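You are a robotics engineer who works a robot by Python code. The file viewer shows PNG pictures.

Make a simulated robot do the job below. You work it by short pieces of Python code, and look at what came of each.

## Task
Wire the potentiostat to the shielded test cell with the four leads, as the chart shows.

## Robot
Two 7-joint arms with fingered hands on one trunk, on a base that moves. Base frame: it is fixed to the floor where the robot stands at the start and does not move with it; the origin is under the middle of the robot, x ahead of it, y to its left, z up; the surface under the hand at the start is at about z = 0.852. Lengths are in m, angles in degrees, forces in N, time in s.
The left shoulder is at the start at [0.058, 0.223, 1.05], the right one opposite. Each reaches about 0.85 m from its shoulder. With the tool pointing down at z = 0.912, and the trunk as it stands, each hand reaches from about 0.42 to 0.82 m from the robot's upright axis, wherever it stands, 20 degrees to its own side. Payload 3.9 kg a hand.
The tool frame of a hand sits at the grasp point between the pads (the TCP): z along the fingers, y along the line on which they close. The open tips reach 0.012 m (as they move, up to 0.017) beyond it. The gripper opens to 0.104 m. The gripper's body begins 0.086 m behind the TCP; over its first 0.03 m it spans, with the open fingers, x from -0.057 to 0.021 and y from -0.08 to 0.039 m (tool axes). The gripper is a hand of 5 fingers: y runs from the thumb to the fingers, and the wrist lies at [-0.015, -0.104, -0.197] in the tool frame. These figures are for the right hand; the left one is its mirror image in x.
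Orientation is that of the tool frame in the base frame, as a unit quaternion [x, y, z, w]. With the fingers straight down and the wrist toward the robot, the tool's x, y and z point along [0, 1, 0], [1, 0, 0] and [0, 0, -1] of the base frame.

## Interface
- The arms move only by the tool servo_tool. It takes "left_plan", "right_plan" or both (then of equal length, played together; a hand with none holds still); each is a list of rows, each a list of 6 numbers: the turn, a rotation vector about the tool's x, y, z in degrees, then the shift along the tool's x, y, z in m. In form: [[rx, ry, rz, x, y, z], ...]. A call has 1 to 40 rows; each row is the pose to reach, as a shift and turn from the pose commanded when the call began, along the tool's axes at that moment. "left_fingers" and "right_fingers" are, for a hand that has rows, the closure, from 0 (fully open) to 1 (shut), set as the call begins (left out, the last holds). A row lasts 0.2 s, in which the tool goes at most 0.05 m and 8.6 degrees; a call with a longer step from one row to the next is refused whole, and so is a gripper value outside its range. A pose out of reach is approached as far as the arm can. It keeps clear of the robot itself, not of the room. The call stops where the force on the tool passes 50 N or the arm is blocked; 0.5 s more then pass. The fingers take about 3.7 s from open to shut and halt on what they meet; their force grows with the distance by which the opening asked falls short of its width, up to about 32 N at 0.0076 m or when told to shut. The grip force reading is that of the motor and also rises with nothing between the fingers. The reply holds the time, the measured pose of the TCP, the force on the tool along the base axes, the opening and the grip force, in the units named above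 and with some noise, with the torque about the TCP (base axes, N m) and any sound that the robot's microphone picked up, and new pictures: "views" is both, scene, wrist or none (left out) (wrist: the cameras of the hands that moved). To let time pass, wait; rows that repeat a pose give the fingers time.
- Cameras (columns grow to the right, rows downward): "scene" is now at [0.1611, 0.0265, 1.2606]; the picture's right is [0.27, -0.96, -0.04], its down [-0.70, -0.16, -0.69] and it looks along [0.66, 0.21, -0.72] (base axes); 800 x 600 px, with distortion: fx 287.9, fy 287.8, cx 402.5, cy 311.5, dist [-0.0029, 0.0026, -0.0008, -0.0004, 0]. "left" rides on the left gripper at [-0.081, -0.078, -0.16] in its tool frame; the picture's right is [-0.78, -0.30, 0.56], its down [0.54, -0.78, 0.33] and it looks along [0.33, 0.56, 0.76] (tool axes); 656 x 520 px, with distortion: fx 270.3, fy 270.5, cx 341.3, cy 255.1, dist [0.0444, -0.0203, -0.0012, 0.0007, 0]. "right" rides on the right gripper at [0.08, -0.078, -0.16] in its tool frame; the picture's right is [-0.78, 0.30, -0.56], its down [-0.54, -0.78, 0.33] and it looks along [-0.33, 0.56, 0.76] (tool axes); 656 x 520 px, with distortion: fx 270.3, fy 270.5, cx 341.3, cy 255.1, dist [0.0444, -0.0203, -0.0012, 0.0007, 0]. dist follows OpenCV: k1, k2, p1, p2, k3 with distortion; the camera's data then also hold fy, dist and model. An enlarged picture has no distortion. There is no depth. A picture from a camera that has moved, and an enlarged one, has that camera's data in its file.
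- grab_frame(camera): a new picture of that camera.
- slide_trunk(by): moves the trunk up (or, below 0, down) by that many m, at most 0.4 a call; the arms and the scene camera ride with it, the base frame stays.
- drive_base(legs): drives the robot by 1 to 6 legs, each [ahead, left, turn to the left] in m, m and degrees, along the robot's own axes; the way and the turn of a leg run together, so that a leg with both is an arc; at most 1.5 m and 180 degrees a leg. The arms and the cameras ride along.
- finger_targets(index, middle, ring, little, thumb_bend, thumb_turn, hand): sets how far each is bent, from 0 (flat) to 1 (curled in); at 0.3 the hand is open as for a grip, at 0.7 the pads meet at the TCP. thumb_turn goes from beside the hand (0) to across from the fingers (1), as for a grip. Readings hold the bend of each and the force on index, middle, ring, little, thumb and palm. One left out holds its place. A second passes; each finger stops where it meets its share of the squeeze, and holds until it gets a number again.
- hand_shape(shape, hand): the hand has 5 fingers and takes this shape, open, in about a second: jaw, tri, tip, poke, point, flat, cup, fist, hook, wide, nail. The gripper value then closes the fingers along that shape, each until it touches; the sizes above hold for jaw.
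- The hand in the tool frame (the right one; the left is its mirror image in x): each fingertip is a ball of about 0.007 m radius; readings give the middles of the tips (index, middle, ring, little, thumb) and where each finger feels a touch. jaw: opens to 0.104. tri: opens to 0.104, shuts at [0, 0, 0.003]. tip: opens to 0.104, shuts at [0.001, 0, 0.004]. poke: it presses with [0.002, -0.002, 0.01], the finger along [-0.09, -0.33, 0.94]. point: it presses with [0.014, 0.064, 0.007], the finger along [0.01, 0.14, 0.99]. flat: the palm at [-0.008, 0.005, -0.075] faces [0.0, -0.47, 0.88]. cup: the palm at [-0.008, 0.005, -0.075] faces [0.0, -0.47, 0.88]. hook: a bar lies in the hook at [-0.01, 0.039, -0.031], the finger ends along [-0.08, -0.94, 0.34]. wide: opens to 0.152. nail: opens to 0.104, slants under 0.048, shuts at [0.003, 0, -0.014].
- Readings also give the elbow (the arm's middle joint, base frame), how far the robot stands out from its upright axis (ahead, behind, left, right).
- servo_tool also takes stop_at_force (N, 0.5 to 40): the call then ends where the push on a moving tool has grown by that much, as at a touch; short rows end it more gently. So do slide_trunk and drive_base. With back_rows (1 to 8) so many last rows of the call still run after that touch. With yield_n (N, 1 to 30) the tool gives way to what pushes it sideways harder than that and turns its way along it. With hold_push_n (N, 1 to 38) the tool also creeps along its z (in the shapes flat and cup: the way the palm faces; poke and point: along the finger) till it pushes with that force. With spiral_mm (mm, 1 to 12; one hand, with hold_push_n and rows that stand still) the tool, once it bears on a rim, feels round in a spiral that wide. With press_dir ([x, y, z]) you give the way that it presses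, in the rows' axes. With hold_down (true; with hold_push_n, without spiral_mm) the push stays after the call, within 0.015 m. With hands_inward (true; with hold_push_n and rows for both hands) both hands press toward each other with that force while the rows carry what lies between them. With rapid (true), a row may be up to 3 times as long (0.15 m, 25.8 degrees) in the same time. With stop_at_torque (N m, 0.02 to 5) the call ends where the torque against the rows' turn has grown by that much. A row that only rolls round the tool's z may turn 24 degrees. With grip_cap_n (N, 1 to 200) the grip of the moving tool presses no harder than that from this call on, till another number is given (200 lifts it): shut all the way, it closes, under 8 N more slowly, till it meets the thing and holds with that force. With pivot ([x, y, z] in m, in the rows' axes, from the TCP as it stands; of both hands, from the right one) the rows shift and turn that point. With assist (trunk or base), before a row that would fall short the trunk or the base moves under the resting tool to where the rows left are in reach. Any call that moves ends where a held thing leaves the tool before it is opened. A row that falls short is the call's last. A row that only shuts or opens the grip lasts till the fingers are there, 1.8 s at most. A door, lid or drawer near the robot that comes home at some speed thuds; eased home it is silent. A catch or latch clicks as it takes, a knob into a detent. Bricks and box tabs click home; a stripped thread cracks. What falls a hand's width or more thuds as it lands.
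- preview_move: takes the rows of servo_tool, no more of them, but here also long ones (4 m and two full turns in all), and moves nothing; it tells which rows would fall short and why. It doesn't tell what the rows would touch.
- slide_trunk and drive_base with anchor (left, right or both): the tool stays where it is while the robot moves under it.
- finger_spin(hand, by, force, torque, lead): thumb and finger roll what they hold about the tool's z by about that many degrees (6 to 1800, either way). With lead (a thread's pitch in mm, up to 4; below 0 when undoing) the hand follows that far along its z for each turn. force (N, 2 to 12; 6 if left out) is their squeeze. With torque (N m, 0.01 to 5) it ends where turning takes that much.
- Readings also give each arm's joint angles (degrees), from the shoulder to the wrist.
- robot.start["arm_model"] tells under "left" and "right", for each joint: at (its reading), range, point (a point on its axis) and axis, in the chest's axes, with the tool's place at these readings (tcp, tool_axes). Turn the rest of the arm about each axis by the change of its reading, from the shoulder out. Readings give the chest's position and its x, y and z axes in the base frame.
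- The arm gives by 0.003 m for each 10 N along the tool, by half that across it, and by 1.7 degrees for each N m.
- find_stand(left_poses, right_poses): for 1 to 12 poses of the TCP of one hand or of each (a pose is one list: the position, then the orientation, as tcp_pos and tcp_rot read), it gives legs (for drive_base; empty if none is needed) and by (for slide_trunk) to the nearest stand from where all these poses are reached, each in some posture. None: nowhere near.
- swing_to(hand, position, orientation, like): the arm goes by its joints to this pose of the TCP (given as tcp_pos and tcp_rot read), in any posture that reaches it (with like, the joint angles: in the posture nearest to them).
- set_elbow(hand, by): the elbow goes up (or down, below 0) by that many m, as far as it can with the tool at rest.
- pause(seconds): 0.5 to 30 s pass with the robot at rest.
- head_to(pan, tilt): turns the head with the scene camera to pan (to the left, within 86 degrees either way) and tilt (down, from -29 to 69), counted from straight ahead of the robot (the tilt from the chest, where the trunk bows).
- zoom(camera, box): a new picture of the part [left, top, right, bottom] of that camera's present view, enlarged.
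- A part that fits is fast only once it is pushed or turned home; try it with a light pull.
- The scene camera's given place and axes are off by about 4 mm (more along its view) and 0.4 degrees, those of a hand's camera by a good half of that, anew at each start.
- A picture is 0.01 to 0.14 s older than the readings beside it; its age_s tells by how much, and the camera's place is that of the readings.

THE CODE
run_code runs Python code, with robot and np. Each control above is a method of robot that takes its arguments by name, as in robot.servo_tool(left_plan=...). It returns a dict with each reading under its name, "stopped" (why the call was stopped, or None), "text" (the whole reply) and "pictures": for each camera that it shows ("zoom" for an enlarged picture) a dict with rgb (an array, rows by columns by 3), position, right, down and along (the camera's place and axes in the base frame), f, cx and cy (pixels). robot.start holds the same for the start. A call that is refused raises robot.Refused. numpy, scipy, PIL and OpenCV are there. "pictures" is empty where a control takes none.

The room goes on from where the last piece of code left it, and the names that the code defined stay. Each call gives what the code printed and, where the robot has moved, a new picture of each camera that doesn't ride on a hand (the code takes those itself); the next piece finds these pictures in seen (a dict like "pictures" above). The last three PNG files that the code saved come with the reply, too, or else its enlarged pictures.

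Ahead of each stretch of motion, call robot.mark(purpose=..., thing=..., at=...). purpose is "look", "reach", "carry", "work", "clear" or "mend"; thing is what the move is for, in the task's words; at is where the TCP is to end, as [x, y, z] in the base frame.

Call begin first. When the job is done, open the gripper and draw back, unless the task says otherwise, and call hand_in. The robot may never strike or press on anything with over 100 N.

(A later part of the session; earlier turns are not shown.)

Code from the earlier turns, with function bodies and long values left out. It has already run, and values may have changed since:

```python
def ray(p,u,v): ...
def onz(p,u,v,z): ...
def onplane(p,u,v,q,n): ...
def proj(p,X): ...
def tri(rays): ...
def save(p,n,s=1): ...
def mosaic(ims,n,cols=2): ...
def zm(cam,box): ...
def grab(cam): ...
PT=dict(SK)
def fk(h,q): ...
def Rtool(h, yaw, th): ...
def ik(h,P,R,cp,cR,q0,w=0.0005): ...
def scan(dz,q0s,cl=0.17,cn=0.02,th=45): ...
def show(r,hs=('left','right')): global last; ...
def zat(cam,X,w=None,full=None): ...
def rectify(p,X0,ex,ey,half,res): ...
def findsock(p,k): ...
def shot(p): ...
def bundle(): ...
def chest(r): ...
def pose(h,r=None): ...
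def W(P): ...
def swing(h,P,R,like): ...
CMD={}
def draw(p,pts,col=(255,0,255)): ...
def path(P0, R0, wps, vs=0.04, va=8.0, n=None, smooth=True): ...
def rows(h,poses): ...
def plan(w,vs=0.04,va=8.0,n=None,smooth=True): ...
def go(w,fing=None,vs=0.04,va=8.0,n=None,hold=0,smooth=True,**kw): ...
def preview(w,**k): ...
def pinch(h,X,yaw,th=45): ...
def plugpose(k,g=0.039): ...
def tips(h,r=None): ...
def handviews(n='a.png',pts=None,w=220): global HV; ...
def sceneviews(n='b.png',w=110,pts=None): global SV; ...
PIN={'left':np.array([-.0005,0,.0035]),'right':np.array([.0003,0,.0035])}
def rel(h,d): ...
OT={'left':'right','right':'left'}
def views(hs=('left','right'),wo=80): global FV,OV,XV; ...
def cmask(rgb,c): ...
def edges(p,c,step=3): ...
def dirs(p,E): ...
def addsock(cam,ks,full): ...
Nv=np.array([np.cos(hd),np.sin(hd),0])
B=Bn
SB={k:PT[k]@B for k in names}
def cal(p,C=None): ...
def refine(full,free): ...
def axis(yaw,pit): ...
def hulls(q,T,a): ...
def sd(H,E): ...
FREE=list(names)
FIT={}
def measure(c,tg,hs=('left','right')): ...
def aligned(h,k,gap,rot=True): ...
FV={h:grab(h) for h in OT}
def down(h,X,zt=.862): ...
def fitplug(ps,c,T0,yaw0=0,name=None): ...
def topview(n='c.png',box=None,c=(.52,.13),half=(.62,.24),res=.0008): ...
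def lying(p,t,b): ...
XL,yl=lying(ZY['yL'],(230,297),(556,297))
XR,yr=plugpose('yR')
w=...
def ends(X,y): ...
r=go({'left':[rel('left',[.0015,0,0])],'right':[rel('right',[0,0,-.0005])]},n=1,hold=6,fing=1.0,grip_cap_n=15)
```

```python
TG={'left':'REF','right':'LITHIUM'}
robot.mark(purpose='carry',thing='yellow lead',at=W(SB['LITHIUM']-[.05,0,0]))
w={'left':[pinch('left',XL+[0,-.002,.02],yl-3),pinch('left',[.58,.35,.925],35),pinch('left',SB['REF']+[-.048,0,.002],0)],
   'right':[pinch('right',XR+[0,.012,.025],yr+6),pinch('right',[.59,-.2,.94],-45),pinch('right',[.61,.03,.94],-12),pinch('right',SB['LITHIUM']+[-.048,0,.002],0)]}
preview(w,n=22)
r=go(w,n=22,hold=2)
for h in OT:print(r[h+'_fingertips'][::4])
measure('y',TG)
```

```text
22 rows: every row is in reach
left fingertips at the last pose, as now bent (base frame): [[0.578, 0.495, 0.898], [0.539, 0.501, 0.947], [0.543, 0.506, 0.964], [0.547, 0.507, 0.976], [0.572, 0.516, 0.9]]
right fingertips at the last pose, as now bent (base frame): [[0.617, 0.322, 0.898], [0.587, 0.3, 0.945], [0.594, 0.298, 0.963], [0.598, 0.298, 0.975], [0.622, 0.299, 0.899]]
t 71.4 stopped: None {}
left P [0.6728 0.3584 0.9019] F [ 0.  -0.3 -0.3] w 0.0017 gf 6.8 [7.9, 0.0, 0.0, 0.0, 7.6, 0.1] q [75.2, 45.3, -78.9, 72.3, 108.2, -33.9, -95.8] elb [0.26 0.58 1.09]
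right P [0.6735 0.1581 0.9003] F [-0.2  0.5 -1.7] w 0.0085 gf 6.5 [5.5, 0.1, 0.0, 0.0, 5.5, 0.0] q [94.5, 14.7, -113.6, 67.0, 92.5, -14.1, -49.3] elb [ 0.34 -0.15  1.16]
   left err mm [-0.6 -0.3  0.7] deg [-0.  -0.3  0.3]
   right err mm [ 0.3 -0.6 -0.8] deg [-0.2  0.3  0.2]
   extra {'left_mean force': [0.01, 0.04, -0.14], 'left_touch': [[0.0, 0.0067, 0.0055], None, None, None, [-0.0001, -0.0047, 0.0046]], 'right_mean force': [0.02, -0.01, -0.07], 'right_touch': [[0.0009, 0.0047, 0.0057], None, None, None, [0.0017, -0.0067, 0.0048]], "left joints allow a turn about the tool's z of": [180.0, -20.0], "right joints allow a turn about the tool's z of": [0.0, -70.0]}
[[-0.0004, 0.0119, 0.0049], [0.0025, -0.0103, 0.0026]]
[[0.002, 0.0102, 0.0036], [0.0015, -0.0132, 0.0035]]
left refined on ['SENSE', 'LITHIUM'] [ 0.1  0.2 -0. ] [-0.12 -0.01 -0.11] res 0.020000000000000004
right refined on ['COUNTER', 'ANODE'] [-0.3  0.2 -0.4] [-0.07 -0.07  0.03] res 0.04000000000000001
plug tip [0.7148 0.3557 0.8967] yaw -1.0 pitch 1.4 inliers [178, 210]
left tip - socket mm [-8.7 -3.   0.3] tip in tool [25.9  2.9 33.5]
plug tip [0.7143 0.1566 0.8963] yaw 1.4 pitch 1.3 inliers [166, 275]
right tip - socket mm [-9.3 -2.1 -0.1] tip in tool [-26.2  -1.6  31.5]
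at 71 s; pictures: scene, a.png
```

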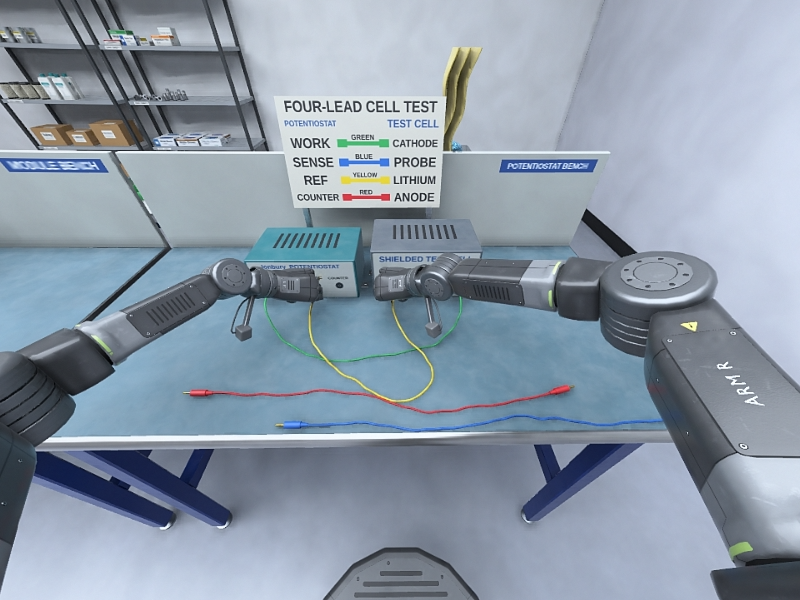

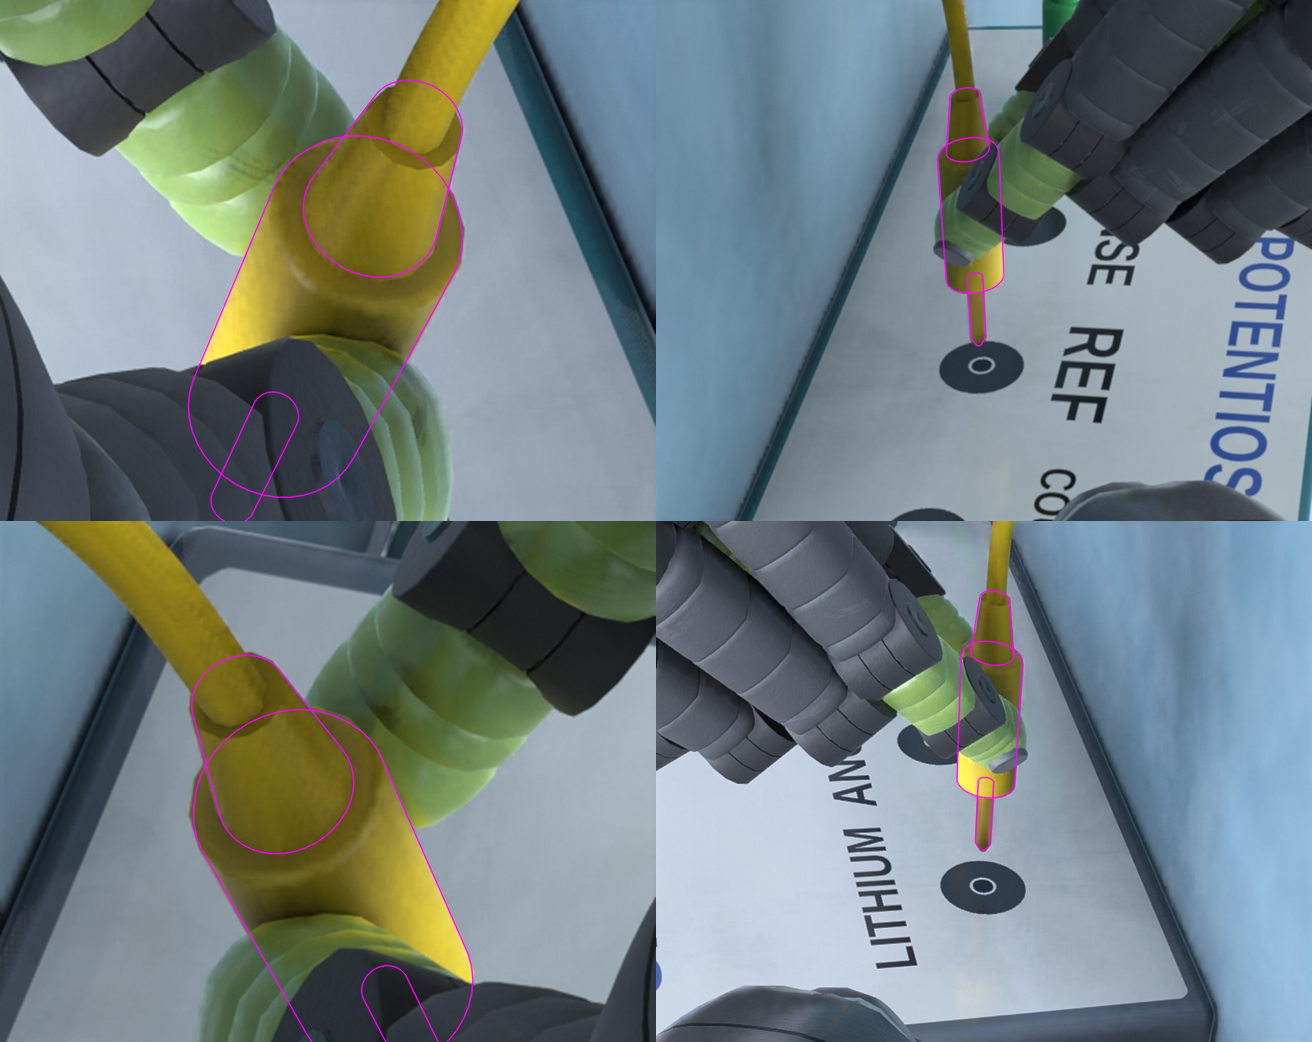

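```python
robot.mark(purpose='work',thing='yellow lead',at=W(SB['LITHIUM']-[.023,0,-.004]))
for h in OT:FIT[h]=(FIT[h][0]+[0,.0003,0],FIT[h][1])
r=go({h:[aligned(h,TG[h],.004),aligned(h,TG[h],-.006)] for h in OT},n=7,hold=2,stop_at_force=4)
for h in OT:print(r[h+'_fingertips'][::4])
measure('y',TG)
```

```text
t 73.7 stopped: None {}
left P [0.6872 0.3608 0.9032] F [-1.   0.7  0. ] w 0.0006 gf 11.6 [10.9, 0.0, 0.0, 0.1, 11.3, 0.0] q [75.7, 42.3, -77.6, 66.6, 109.5, -36.7, -97.4] elb [0.27 0.57 1.08]
right P [0.6878 0.1618 0.9023] F [-0.2 -0.3  0.4] w 0.0105 gf 6.3 [5.4, 0.0, 0.0, 0.0, 5.5, 0.0] q [91.7, 12.7, -108.5, 61.0, 98.2, -18.2, -57.3] elb [ 0.35 -0.14  1.15]
   left err mm [-1.1  0.1  1.2] deg [-0.3 -0.3  0. ]
   right err mm [-0.9  0.2  0.2] deg [0.2 0.4 0.4]
   extra {'left_mean force': [-2.0, -0.52, 0.01], 'left_touch': [[-0.0028, 0.0066, 0.0053], None, None, None, [-0.0012, -0.0048, 0.0041]], 'right_mean force': [-0.08, -0.1, 0.27], 'right_touch': [[0.0014, 0.0049, 0.0048], None, None, None, [0.0005, -0.0066, 0.0037]], "left joints allow a turn about the tool's z of": [140.0, -30.0], "right joints allow a turn about the tool's z of": [0.0, -50.0]}
[[-0.0018, 0.0116, 0.0046], [-0.0003, -0.0096, 0.004]]
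[[0.002, 0.0102, 0.0036], [0.0002, -0.0131, 0.0023]]
left refined on ['SENSE'] [ 0.2 -0.3  0.1] [ 0.09  0.04 -0.03] res 0.010000000000000002
right refined on ['COUNTER', 'ANODE'] [ 0.1  0.2 -0.4] [-0.05 -0.03 -0.13] res 0.04000000000000001
plug tip [0.7286 0.3585 0.8967] yaw -2.1 pitch 2.4 inliers [180, 174]
left tip - socket mm [ 5.  -0.2  0.3] tip in tool [25.3  3.  33.4]
plug tip [0.7269 0.1585 0.8968] yaw -1.9 pitch 0.4 inliers [169, 256]
right tip - socket mm [ 3.3 -0.3  0.4] tip in tool [-24.7  -2.7  30.8]
at 74 s; pictures: scene, a.png
```

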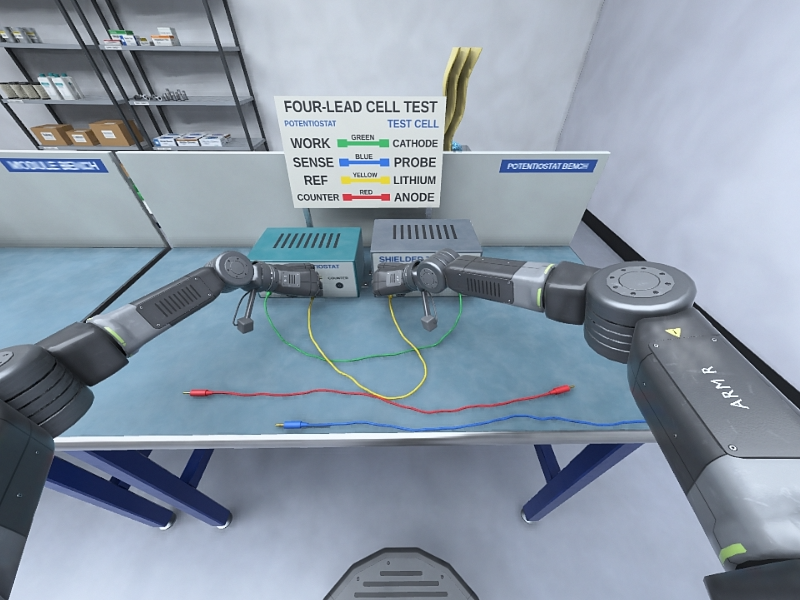

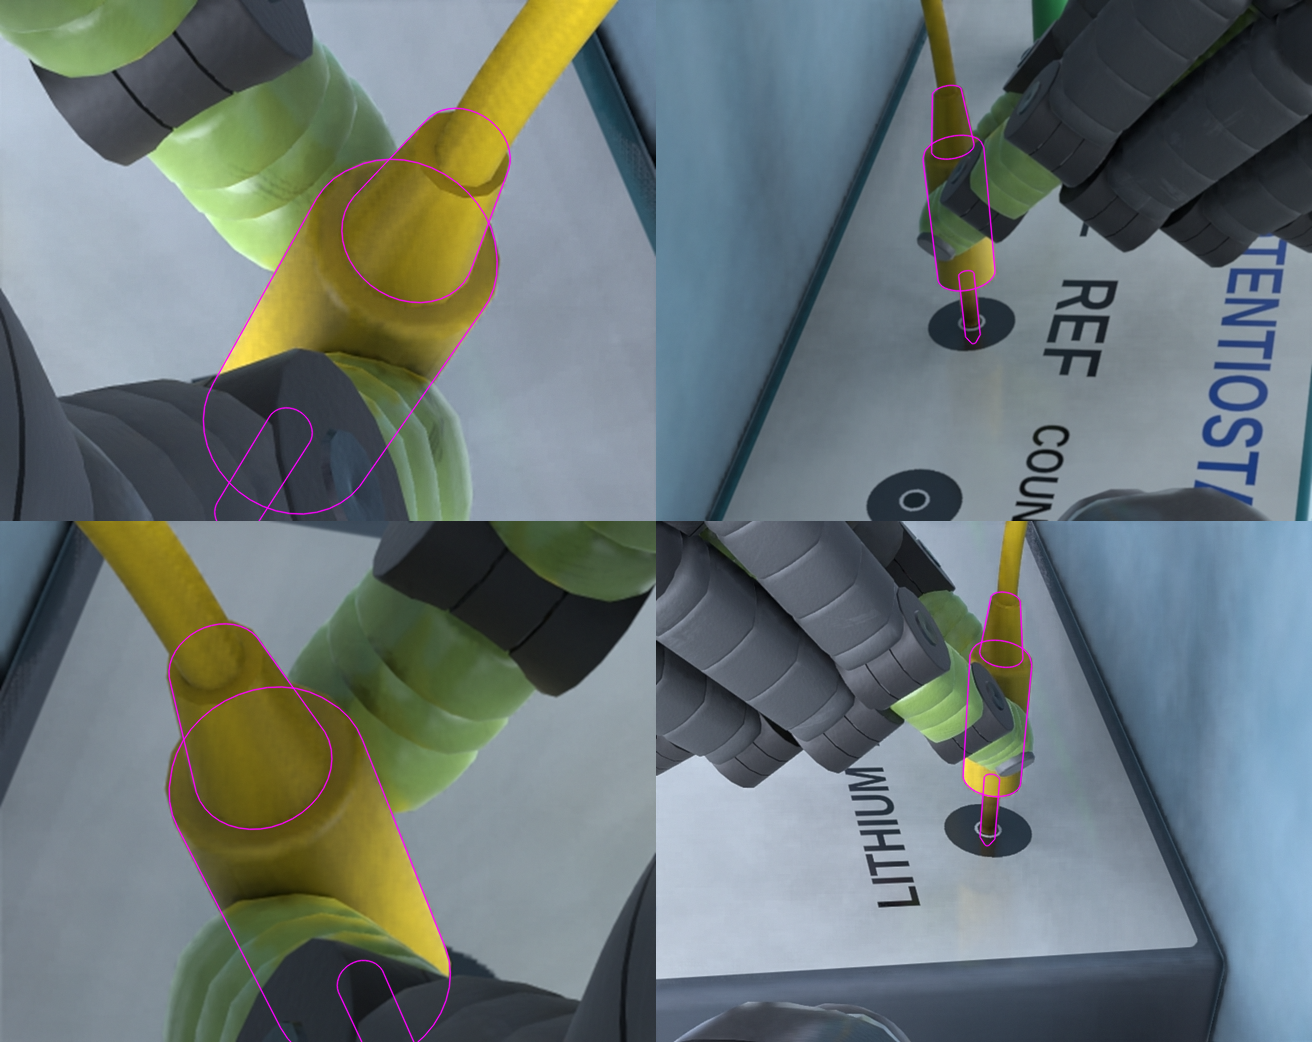

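```python
r=go({'left':[rel('left',[.003,-.0009,.0012]),rel('left',[.0168,0,.0015])],'right':[rel('right',[.004,-.0013,.0003]),rel('right',[.0182,-.0027,.001])]},n=9,hold=2,stop_at_force=20,fing=1.0,grip_cap_n=22)
for h in OT:print(r[h+'_fingertips'][::4])
measure('y',TG)
```

```text
t 76.6 stopped: None {}
left P [0.7041 0.3598 0.909 ] F [-2.5 -1.4  4.7] w 0.0001 gf 5.3 [6.4, 0.1, 0.0, 0.1, 6.1, 0.1] q [76.2, 38.5, -75.8, 60.0, 110.9, -39.5, -100.8] elb [0.29 0.55 1.08]
right P [0.7005 0.1612 0.9042] F [-11.5  -0.    0.7] w 0.008 gf 22.6 [20.9, 0.1, 0.0, 0.0, 20.7, 0.0] q [88.4, 11.1, -102.2, 54.5, 103.1, -22.6, -67.9] elb [ 0.35 -0.13  1.13]
   left err mm [-0.9 -0.8  5.5] deg [-0.2 -0.3 -0.1]
   right err mm [-6.4  2.4  1.1] deg [0.4 0.7 0.6]
   extra {'left_mean force': [-1.26, -1.48, 5.43], 'left_touch': [[-0.0017, 0.0033, 0.0058], None, None, None, [-0.0007, -0.0001, 0.0045]], 'right_mean force': [-11.62, -2.38, 1.02], 'right_touch': [[0.0015, 0.005, 0.0039], None, None, None, [0.003, -0.0073, 0.0037]], "left joints allow a turn about the tool's z of": [120.0, -30.0], "right joints allow a turn about the tool's z of": [0.0, -40.0]}
[[-0.0009, 0.0072, 0.0049], [0.0021, -0.0037, 0.0032]]
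[[0.0006, 0.0097, 0.003], [0.0018, -0.0112, 0.0013]]
left refined on ['SENSE'] [-0.1  0.5 -0.2] [-0.15 -0.01  0.03] res 0.03
right refined on ['COUNTER', 'ANODE'] [ 0.3  0.1 -0. ] [-0.02  0.02 -0.12] res 0.04000000000000001
plug tip [0.7397 0.3649 0.9041] yaw 8.1 pitch 12.2 inliers [149, 48]
left tip - socket mm [16.2  6.2  7.6] tip in tool [22.3 -4.6 28.3]
plug tip [0.7379 0.1587 0.8967] yaw -1.7 pitch 1.0 inliers [197, 206]
right tip - socket mm [14.4  0.   0.3] tip in tool [-22.3  -2.   31. ]
at 77 s; pictures: scene, a.png
```

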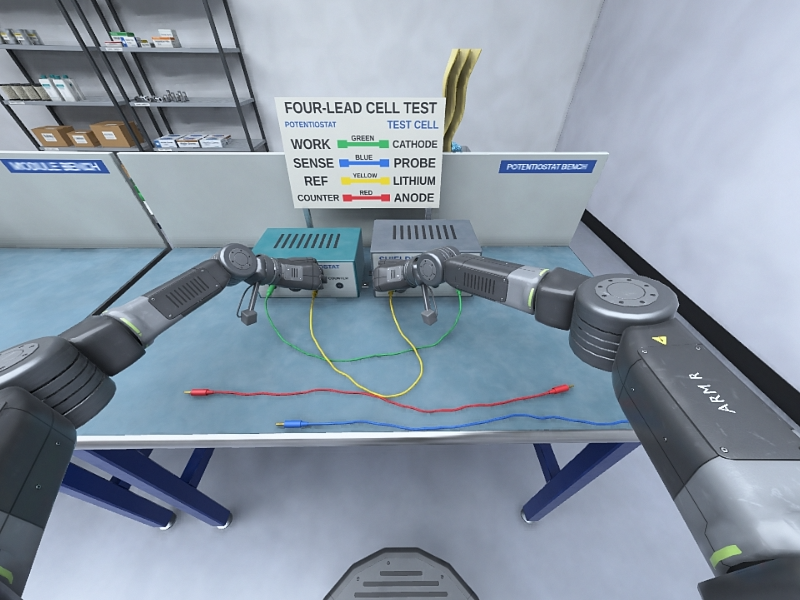

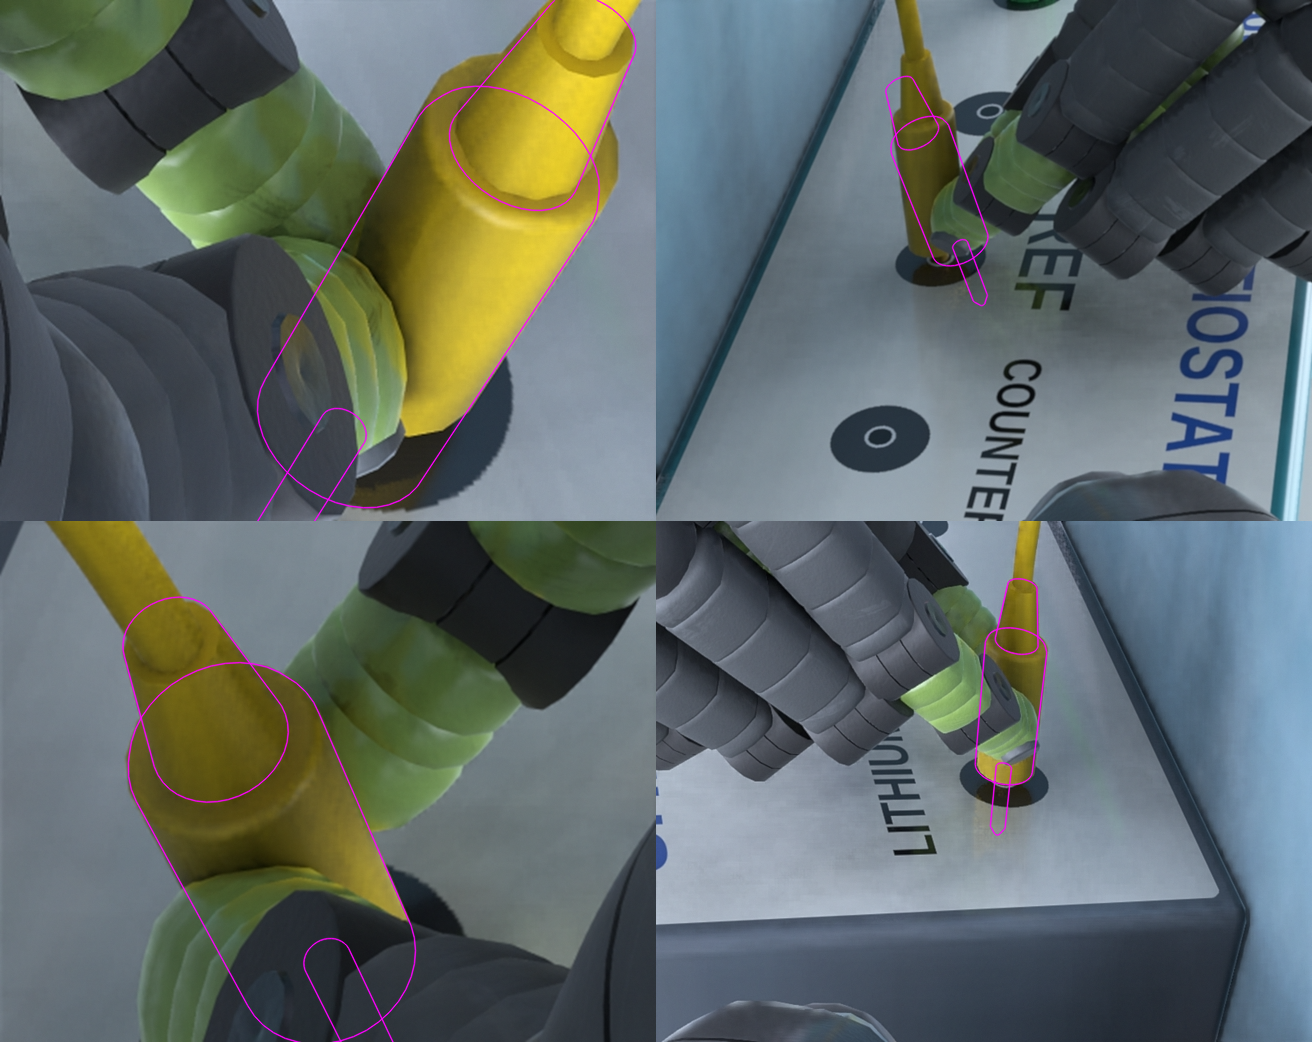

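```python
robot.mark(purpose='mend',thing='yellow lead',at=W(SB['REF']-[.028,0,-.003]))
r=go({'left':[rel('left',[-.007,0,0])],'right':[rel('right',[.001,-.001,0]),rel('right',[.0042,-.0012,0])]},n=4,hold=2,fing={'left':.78,'right':1.0})
for h in OT:print(r[h+'_fingertips'][::4])
def seated(c,tg,hs=('left','right'),d0=.015,name='a.png'):
    global FV
    FV={h:grab(h) for h in OT}
    for h in OT:refine(FV[h],FREE)
    ims=[]
    for h in hs:
        X=PT[tg[h]]-.022*Nv;dist=np.dot(X-FV[OT[h]]['position'],FV[OT[h]]['along'])
        T,a,im=fitplug([zat(h,X-.006*Nv,64,FV[h]),zat(OT[h],X,26/dist,FV[OT[h]])],c,SB[tg[h]]+[d0,0,0]);ims+=im;FIT[h]=(T,a)
        P,R=pose(h);print(h,'tip - socket mm',((T-SB[tg[h]])*1000).round(1),'pinch - tip',((P+R@PIN[h]-T)*1000).round(1))
    mosaic(ims,name)
seated('y',TG)
```

```text
t 78.9 stopped: None {'heard': 'snap'}
left P [0.6983 0.3612 0.9039] F [-0.1 -1.   0.1] w 0.0262 gf 0.0 [0.0, 0.0, 0.0, 0.0, 0.0, 0.0] q [76.2, 39.6, -77.4, 61.6, 111.5, -38.4, -100.3] elb [0.29 0.55 1.09]
right P [0.7033 0.1602 0.9032] F [-14.1  -0.5   2. ] w 0.0076 gf 22.0 [21.7, 0.0, 0.0, 0.0, 21.4, 0.0] q [87.6, 10.6, -100.9, 52.9, 104.0, -23.5, -70.1] elb [ 0.35 -0.13  1.12]
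   left err mm [0.2 0.6 0.4] deg [ 0.  -0.1 -0. ]
   right err mm [-7.8  2.6  0.1] deg [0.3 0.8 0.8]
   extra {'left_mean force': [0.03, 0.1, 0.11], 'right_mean force': [-13.25, -3.66, 1.92], 'right_touch': [[0.0021, 0.0053, 0.0036], None, None, None, [0.0032, -0.007, 0.0032]], "left joints allow a turn about the tool's z of": [130.0, -30.0], "right joints allow a turn about the tool's z of": [0.0, -40.0], 'heard': 'snap'}
[[0.0002, 0.0192, 0.0046], [-0.0001, -0.0199, 0.0031]]
[[0.0006, 0.0097, 0.003], [0.0018, -0.0112, 0.0013]]
left refined on ['SENSE'] [-0.2 -0.2  0.1] [ 0.07 -0.05  0.02] res 0.020000000000000004
right refined on ['COUNTER', 'ANODE'] [ 0.3  0.4 -0.4] [-0.06  0.02 -0.16] res 0.05
plug tip [0.7369 0.3595 0.8972] yaw 0.3 pitch 1.9 inliers [187, 363]
left tip - socket mm [13.3  0.8  0.8] pinch - tip [-36.6   1.7   3.8]
plug tip [0.7417 0.1593 0.8967] yaw -0.3 pitch 0.8 inliers [185, 321]
right tip - socket mm [18.2  0.6  0.2] pinch - tip [-36.3   0.9   3.8]
at 79 s; pictures: scene, a.png
```

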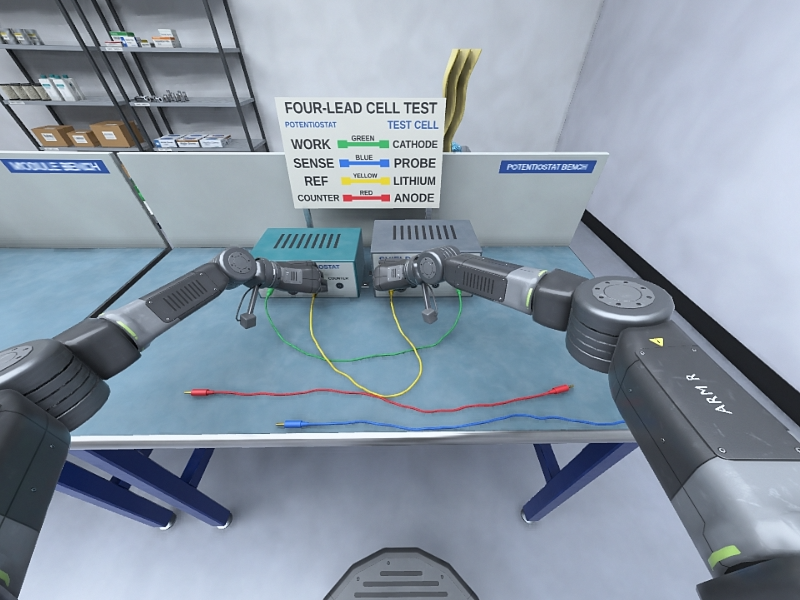

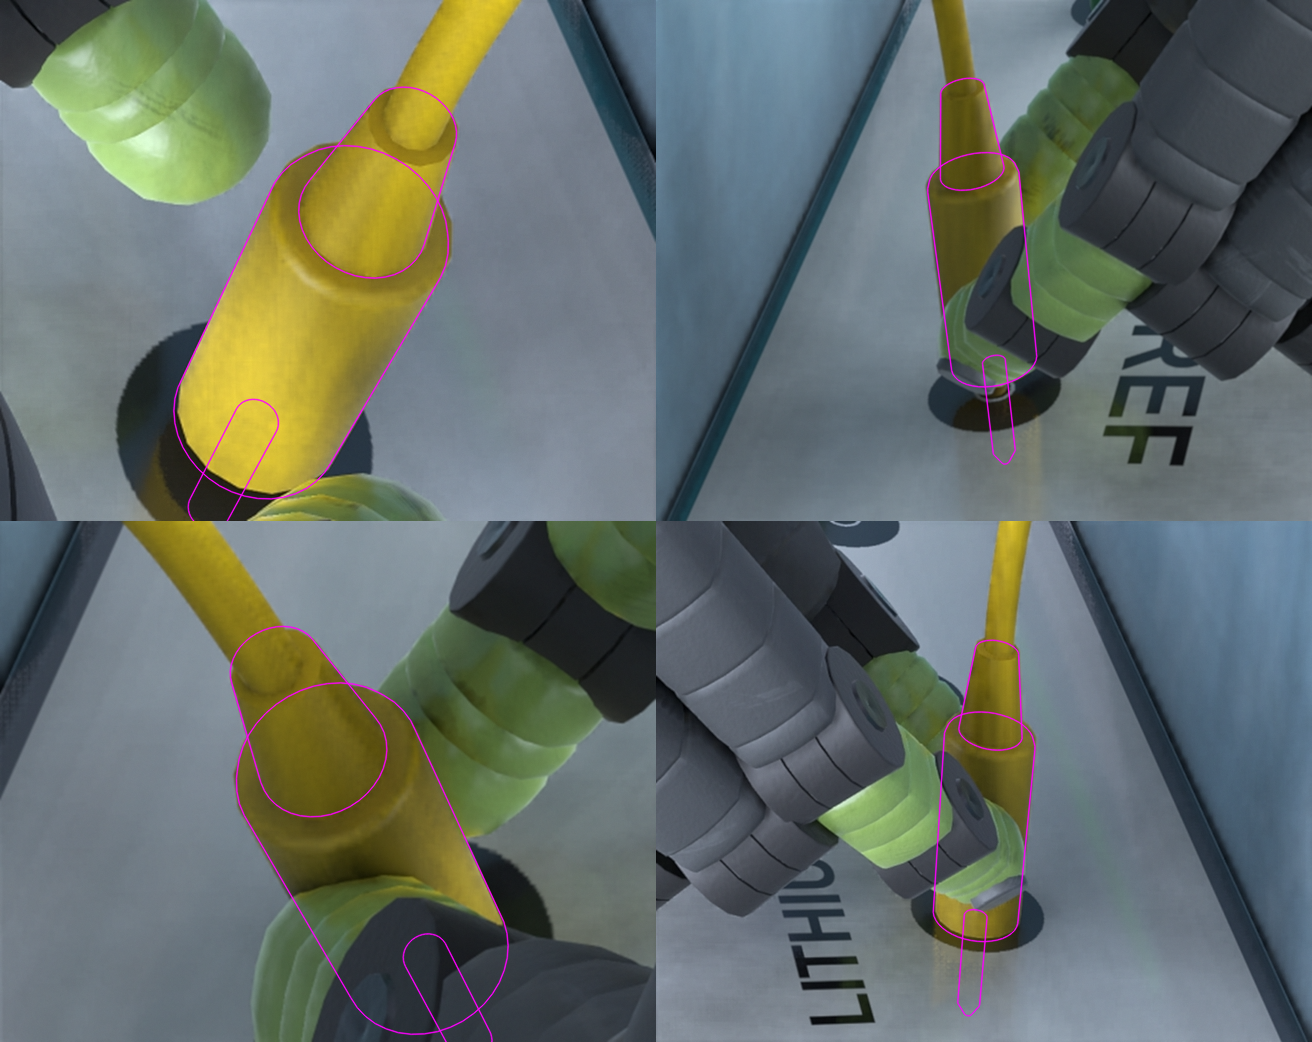

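```python
FREE.remove('LITHIUM');FREE.remove('REF')
r=go({'left':[rel('left',[-.002,-.0017,-.0053])],'right':[rel('right',[-.0088,.0024,-.0005])]},n=2,hold=2,fing={'left':.78,'right':1.0},grip_cap_n=12)
for h in OT:print(r[h+'_fingertips'][::4])
seated('y',TG,d0=.016)
```

```text
t 81.0 stopped: None {}
left P [0.6968 0.3596 0.8992] F [-0.8 -0.1  0.2] w 0.0262 gf 0.0 [0.0, 0.1, 0.0, 0.0, 0.0, 0.0] q [75.9, 40.1, -78.0, 62.7, 111.3, -37.2, -99.9] elb [0.28 0.56 1.09]
right P [0.7031 0.1622 0.9062] F [0.4 3.2 5.6] w 0.0043 gf 5.1 [5.5, 0.0, 0.1, 0.0, 2.7, 0.0] q [90.0, 11.1, -105.5, 55.7, 103.9, -20.2, -65.8] elb [ 0.34 -0.13  1.14]
   left err mm [0.7 0.7 1. ] deg [-0.  -0.2 -0. ]
   right err mm [0.8 2.2 3.6] deg [0.4 0.1 0.4]
   extra {'left_mean force': [-0.13, -0.01, 0.06], 'right_mean force': [0.08, 2.77, 5.1], 'right_touch': [[0.0027, 0.001, 0.0052], None, None, None, [0.0001, -0.0044, 0.0061]], "left joints allow a turn about the tool's z of": [130.0, -30.0], "right joints allow a turn about the tool's z of": [0.0, -40.0]}
[[0.0002, 0.0192, 0.0046], [-0.0001, -0.0199, 0.0031]]
[[0.0015, 0.0046, 0.0037], [-0.0026, -0.0056, 0.0012]]
left refined on ['SENSE', 'PROBE'] [-0.2  0.   0.1] [-0.04 -0.04  0.01] res 0.010000000000000002
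right refined on ['COUNTER', 'ANODE'] [ 0.4  0.2 -0.1] [-0.04  0.05 -0.13] res 0.04000000000000001
plug tip [0.7367 0.3589 0.8971] yaw -0.0 pitch 1.6 inliers [221, 301]
left tip - socket mm [13.2  0.2  0.7] pinch - tip [-37.9   0.7  -0.8]
plug tip [0.7411 0.1591 0.8973] yaw 2.0 pitch 3.0 inliers [166, 378]
right tip - socket mm [17.6  0.4  0.9] pinch - tip [-35.8   3.1   6.2]
at 81 s; pictures: scene, a.png
```

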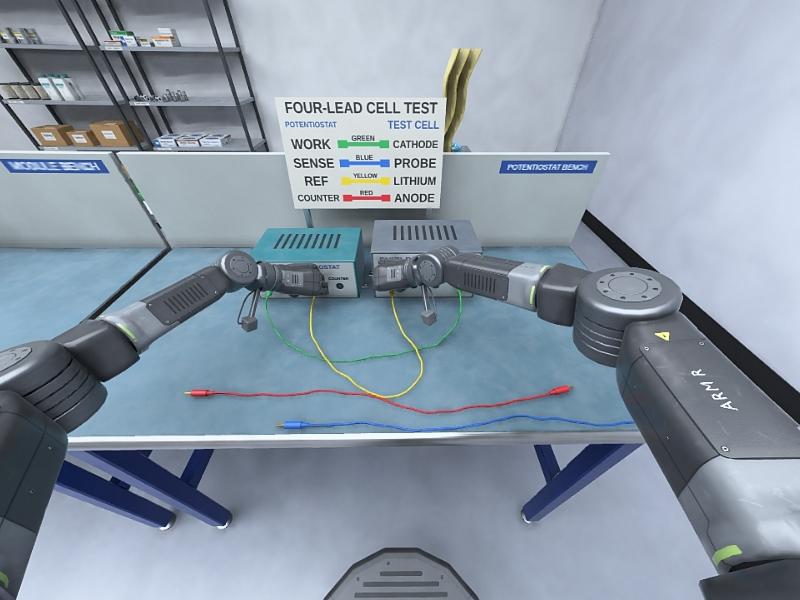

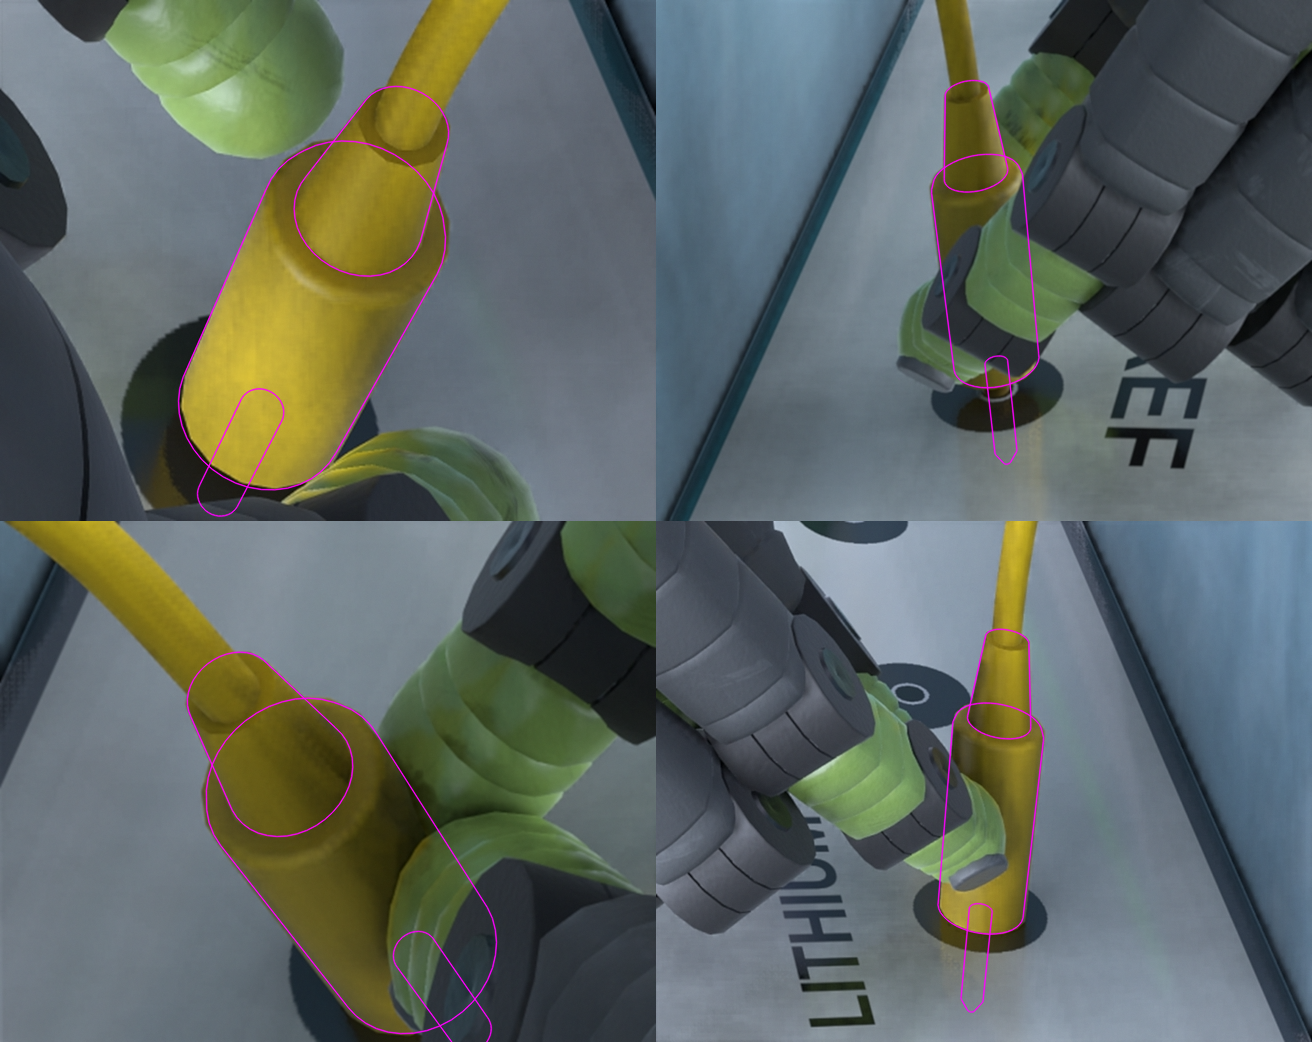

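```python
def steps(ds,fing=None,**kw):
    a={}
    for h in ds:
        a[h+'_plan']=rows(h,[rel(h,d) for d in ds[h]])
        if fing is not None and (not isinstance(fing,dict) or h in fing):a[h+'_fingers']=fing[h] if isinstance(fing,dict) else fing
    r=robot.servo_tool(**a,**kw);show(r,list(ds))
    for h in ds:
        tgt=rel(h,ds[h][-1]);P=pose(h,r)[0];CMD[h]=tgt if r['stopped'] is None else (P,tgt[1])
        print('  ',h,'err',((P-tgt[0])*1000).round(1),'meanF',(np.array(r.get(h+'_mean force',[0,0,0]))@B).round(1),r[h+'_fingertips'][::4],r.get(h+'_touch',[0]*5)[::4])
    return r
d=np.array([-.0016,-.0014,-.0039])
r=steps({'right':[d*0,d*0,d*.3,d,d]},fing=.78)
r=steps({h:[np.zeros(3)]*5 for h in OT},fing=1.0,grip_cap_n=18)
seated('y',TG,d0=.016)
```

```text
t 83.8 stopped: None {}
right P [0.7009 0.1591 0.8985] F [-0.   0.4 -0.4] w 0.0216 gf 0.1 [0.0, 0.0, 0.0, 0.0, 0.0, 0.0] q [89.6, 11.4, -106.0, 56.2, 102.7, -20.0, -65.0] elb [ 0.35 -0.13  1.13]
   right err [ 0.2  0.5 -0.2] meanF [0. 0. 0.] [[-0.0001, 0.0179, 0.0044], [-0.0002, -0.0196, 0.0026]] [0, 0]
t 86.3 stopped: None {}
left P [0.6971 0.3598 0.8988] F [-0.7  0.5 -0.2] w 0.011 gf 8.0 [7.0, 0.0, 0.0, 0.0, 6.6, 0.1] q [75.9, 40.1, -78.1, 62.9, 111.3, -37.2, -99.9] elb [0.28 0.56 1.09]
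right P [0.7009 0.1593 0.8986] F [-1.4  1.9  0.2] w 0.0057 gf 8.2 [9.4, 0.0, 0.0, 0.0, 7.4, 0.1] q [89.6, 11.4, -106.0, 56.2, 102.8, -20.0, -65.1] elb [ 0.35 -0.13  1.13]
   left err [1.1 0.8 0.6] meanF [-0.2  0.2  0. ] [[-0.0021, 0.0114, 0.0027], [-0.0001, -0.0109, 0.0026]] [[-0.0012, 0.0074, 0.0018], [0.0002, -0.0052, 0.0023]]
   right err [ 0.2  0.7 -0.1] meanF [-0.1  0.8  0.1] [[0.0017, 0.0097, 0.0045], [-0.0004, -0.0115, 0.0027]] [[-0.0004, 0.0057, 0.0043], [-0.0008, -0.0053, 0.0021]]
left refined on ['SENSE'] [-0.1  0.  -0. ] [-0.01 -0.03  0.02] res 0.010000000000000002
right refined on ['COUNTER', 'ANODE'] [ 0.3  0.6 -1.1] [-0.09  0.1  -0.11] res 0.1
plug tip [0.7364 0.3586 0.8966] yaw 0.9 pitch -0.8 inliers [173, 303]
left tip - socket mm [12.9 -0.1  0.2] pinch - tip [-37.3   1.1  -0.6]
plug tip [0.741  0.159  0.8968] yaw 1.2 pitch 0.1 inliers [163, 283]
right tip - socket mm [17.4  0.3  0.4] pinch - tip [-37.9   0.3  -1. ]
at 86 s; pictures: scene, a.png
```

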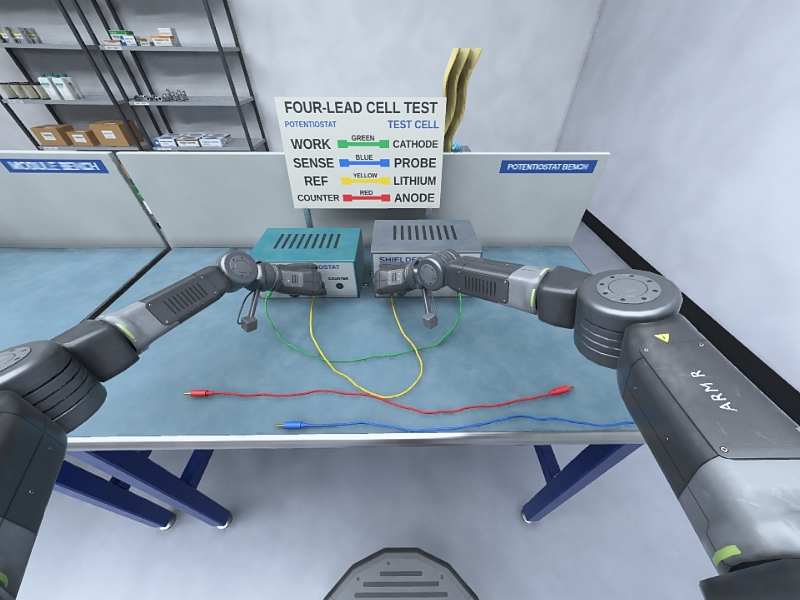

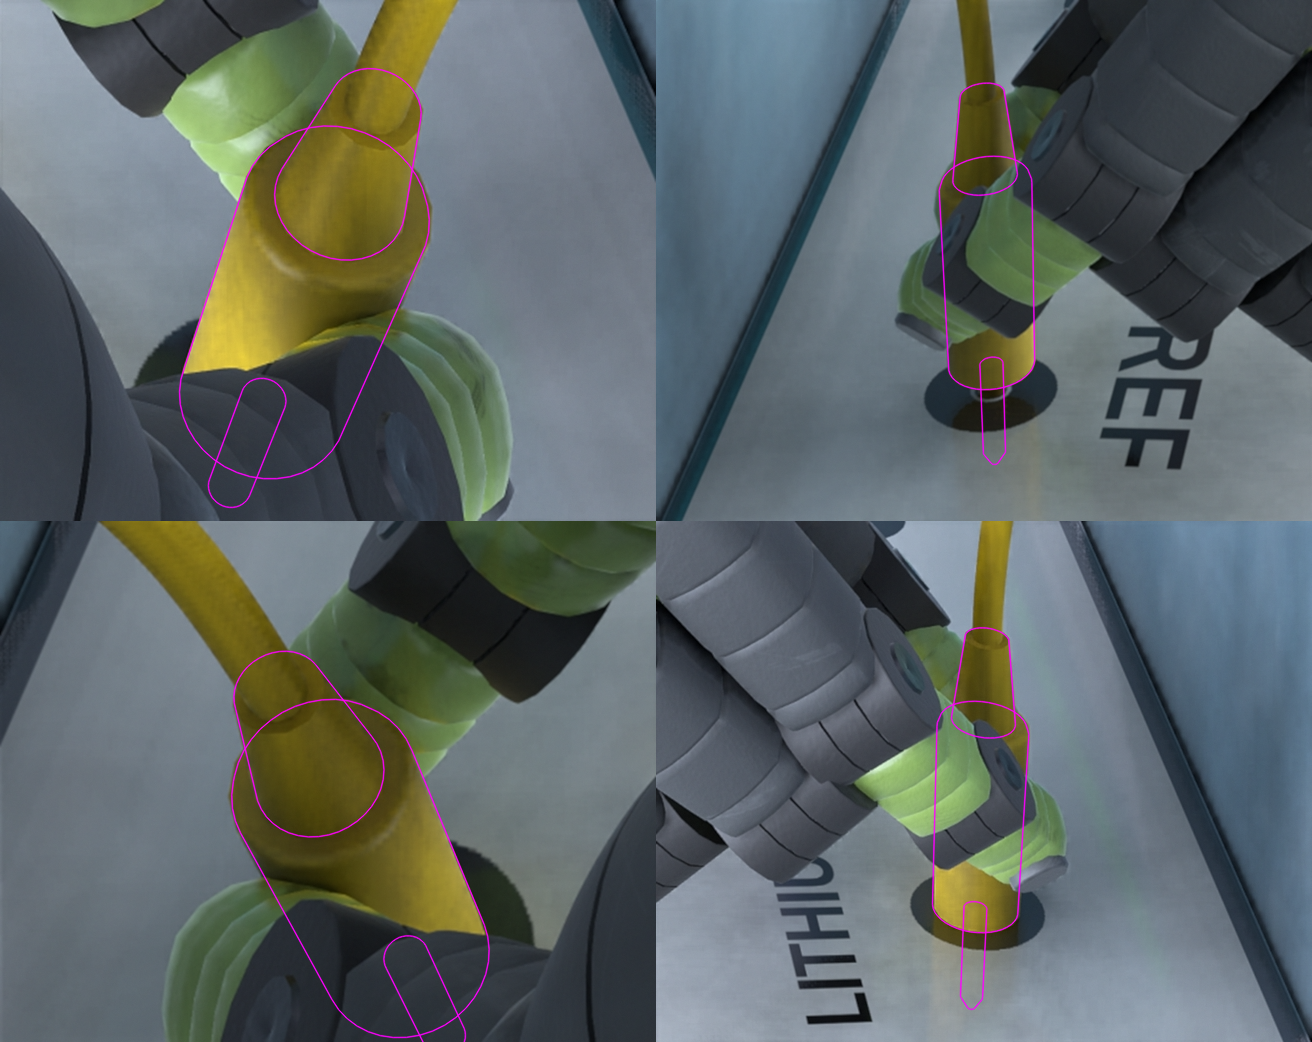

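```python
d=np.array([.0105,.0018,0])
r=steps({'left':[d*s for s in(.2,.4,.6,.8,1,1,1)]},fing=1.0,grip_cap_n=22,stop_at_force=20)
print(np.array(r['right_mean force'])@B)
if r.get('heard')=='snap' and r['stopped'] is None:
    dl=np.array([-.0072,-.0018,0]);dr=np.array([-.002,0,0])
    r=steps({'left':[dl*s for s in(.6,1,1,1)],'right':[dr*s for s in(.5,1,1,1)]},fing=1.0,grip_cap_n=15)
seated('y',TG,d0=.0175)
```

```text
t 88.3 stopped: None {'heard': 'snap'}
left P [0.7047 0.3602 0.8966] F [-9.7 -1.5 -0.2] w 0.0097 gf 22.1 [22.0, 0.0, 0.0, 0.1, 19.7, 0.1] q [75.7, 38.2, -76.8, 59.1, 112.4, -39.1, -102.4] elb [0.29 0.55 1.08]
   left err [-1.8 -0.6 -1.6] meanF [-9.5 -0.7 -0.1] [[-0.0014, 0.0103, 0.0032], [-0.0018, -0.0104, 0.0031]] [[0.0001, 0.0079, 0.002], [-0.0003, -0.0053, 0.0009]]
[ 1.6535  0.5902 -0.08  ]
t 89.6 stopped: None {}
left P [0.7014 0.3594 0.8967] F [ 1.9  2.3 -0.7] w 0.0092 gf 14.9 [9.0, 0.0, 0.0, 0.0, 10.8, 0.0] q [75.7, 39.5, -77.4, 61.9, 111.0, -37.6, -100.2] elb [0.28 0.56 1.09]
right P [0.6991 0.1588 0.8985] F [ 3.8  0.7 -0.8] w 0.0063 gf 14.8 [11.0, 0.0, 0.0, 0.1, 10.5, 0.0] q [90.1, 11.7, -106.8, 57.2, 102.0, -19.4, -63.6] elb [ 0.34 -0.13  1.13]
   left err [ 2.1  0.5 -1.5] meanF [ 1.7  2.  -0.1] [[-0.0018, 0.0102, 0.0037], [-0.0001, -0.0111, 0.0025]] [[0.0005, 0.0067, 0.0019], [0.0004, -0.0053, 0.0024]]
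   right err [ 0.4  0.2 -0.2] meanF [2.3 1.  0.1] [[0.0018, 0.0098, 0.0042], [0.0006, -0.0113, 0.0033]] [[0.0001, 0.0061, 0.0033], [-0.0002, -0.0056, 0.0024]]
left refined on ['SENSE'] [-0.2  0.2 -0.1] [-0.07 -0.05  0.04] res 0.020000000000000004
right refined on ['COUNTER', 'ANODE'] [ 0.   0.1 -0.7] [ 0.05 -0.   -0.08] res 0.06
plug tip [0.7417 0.36   0.8965] yaw 1.8 pitch -1.4 inliers [70, 235]
left tip - socket mm [18.2  1.3  0.1] pinch - tip [-38.2  -0.5  -2.7]
plug tip [0.7422 0.1603 0.8957] yaw 0.3 pitch -1.8 inliers [108, 234]
right tip - socket mm [18.7  1.6 -0.7] pinch - tip [-40.9  -1.5   0.1]
at 90 s; pictures: scene, a.png
```

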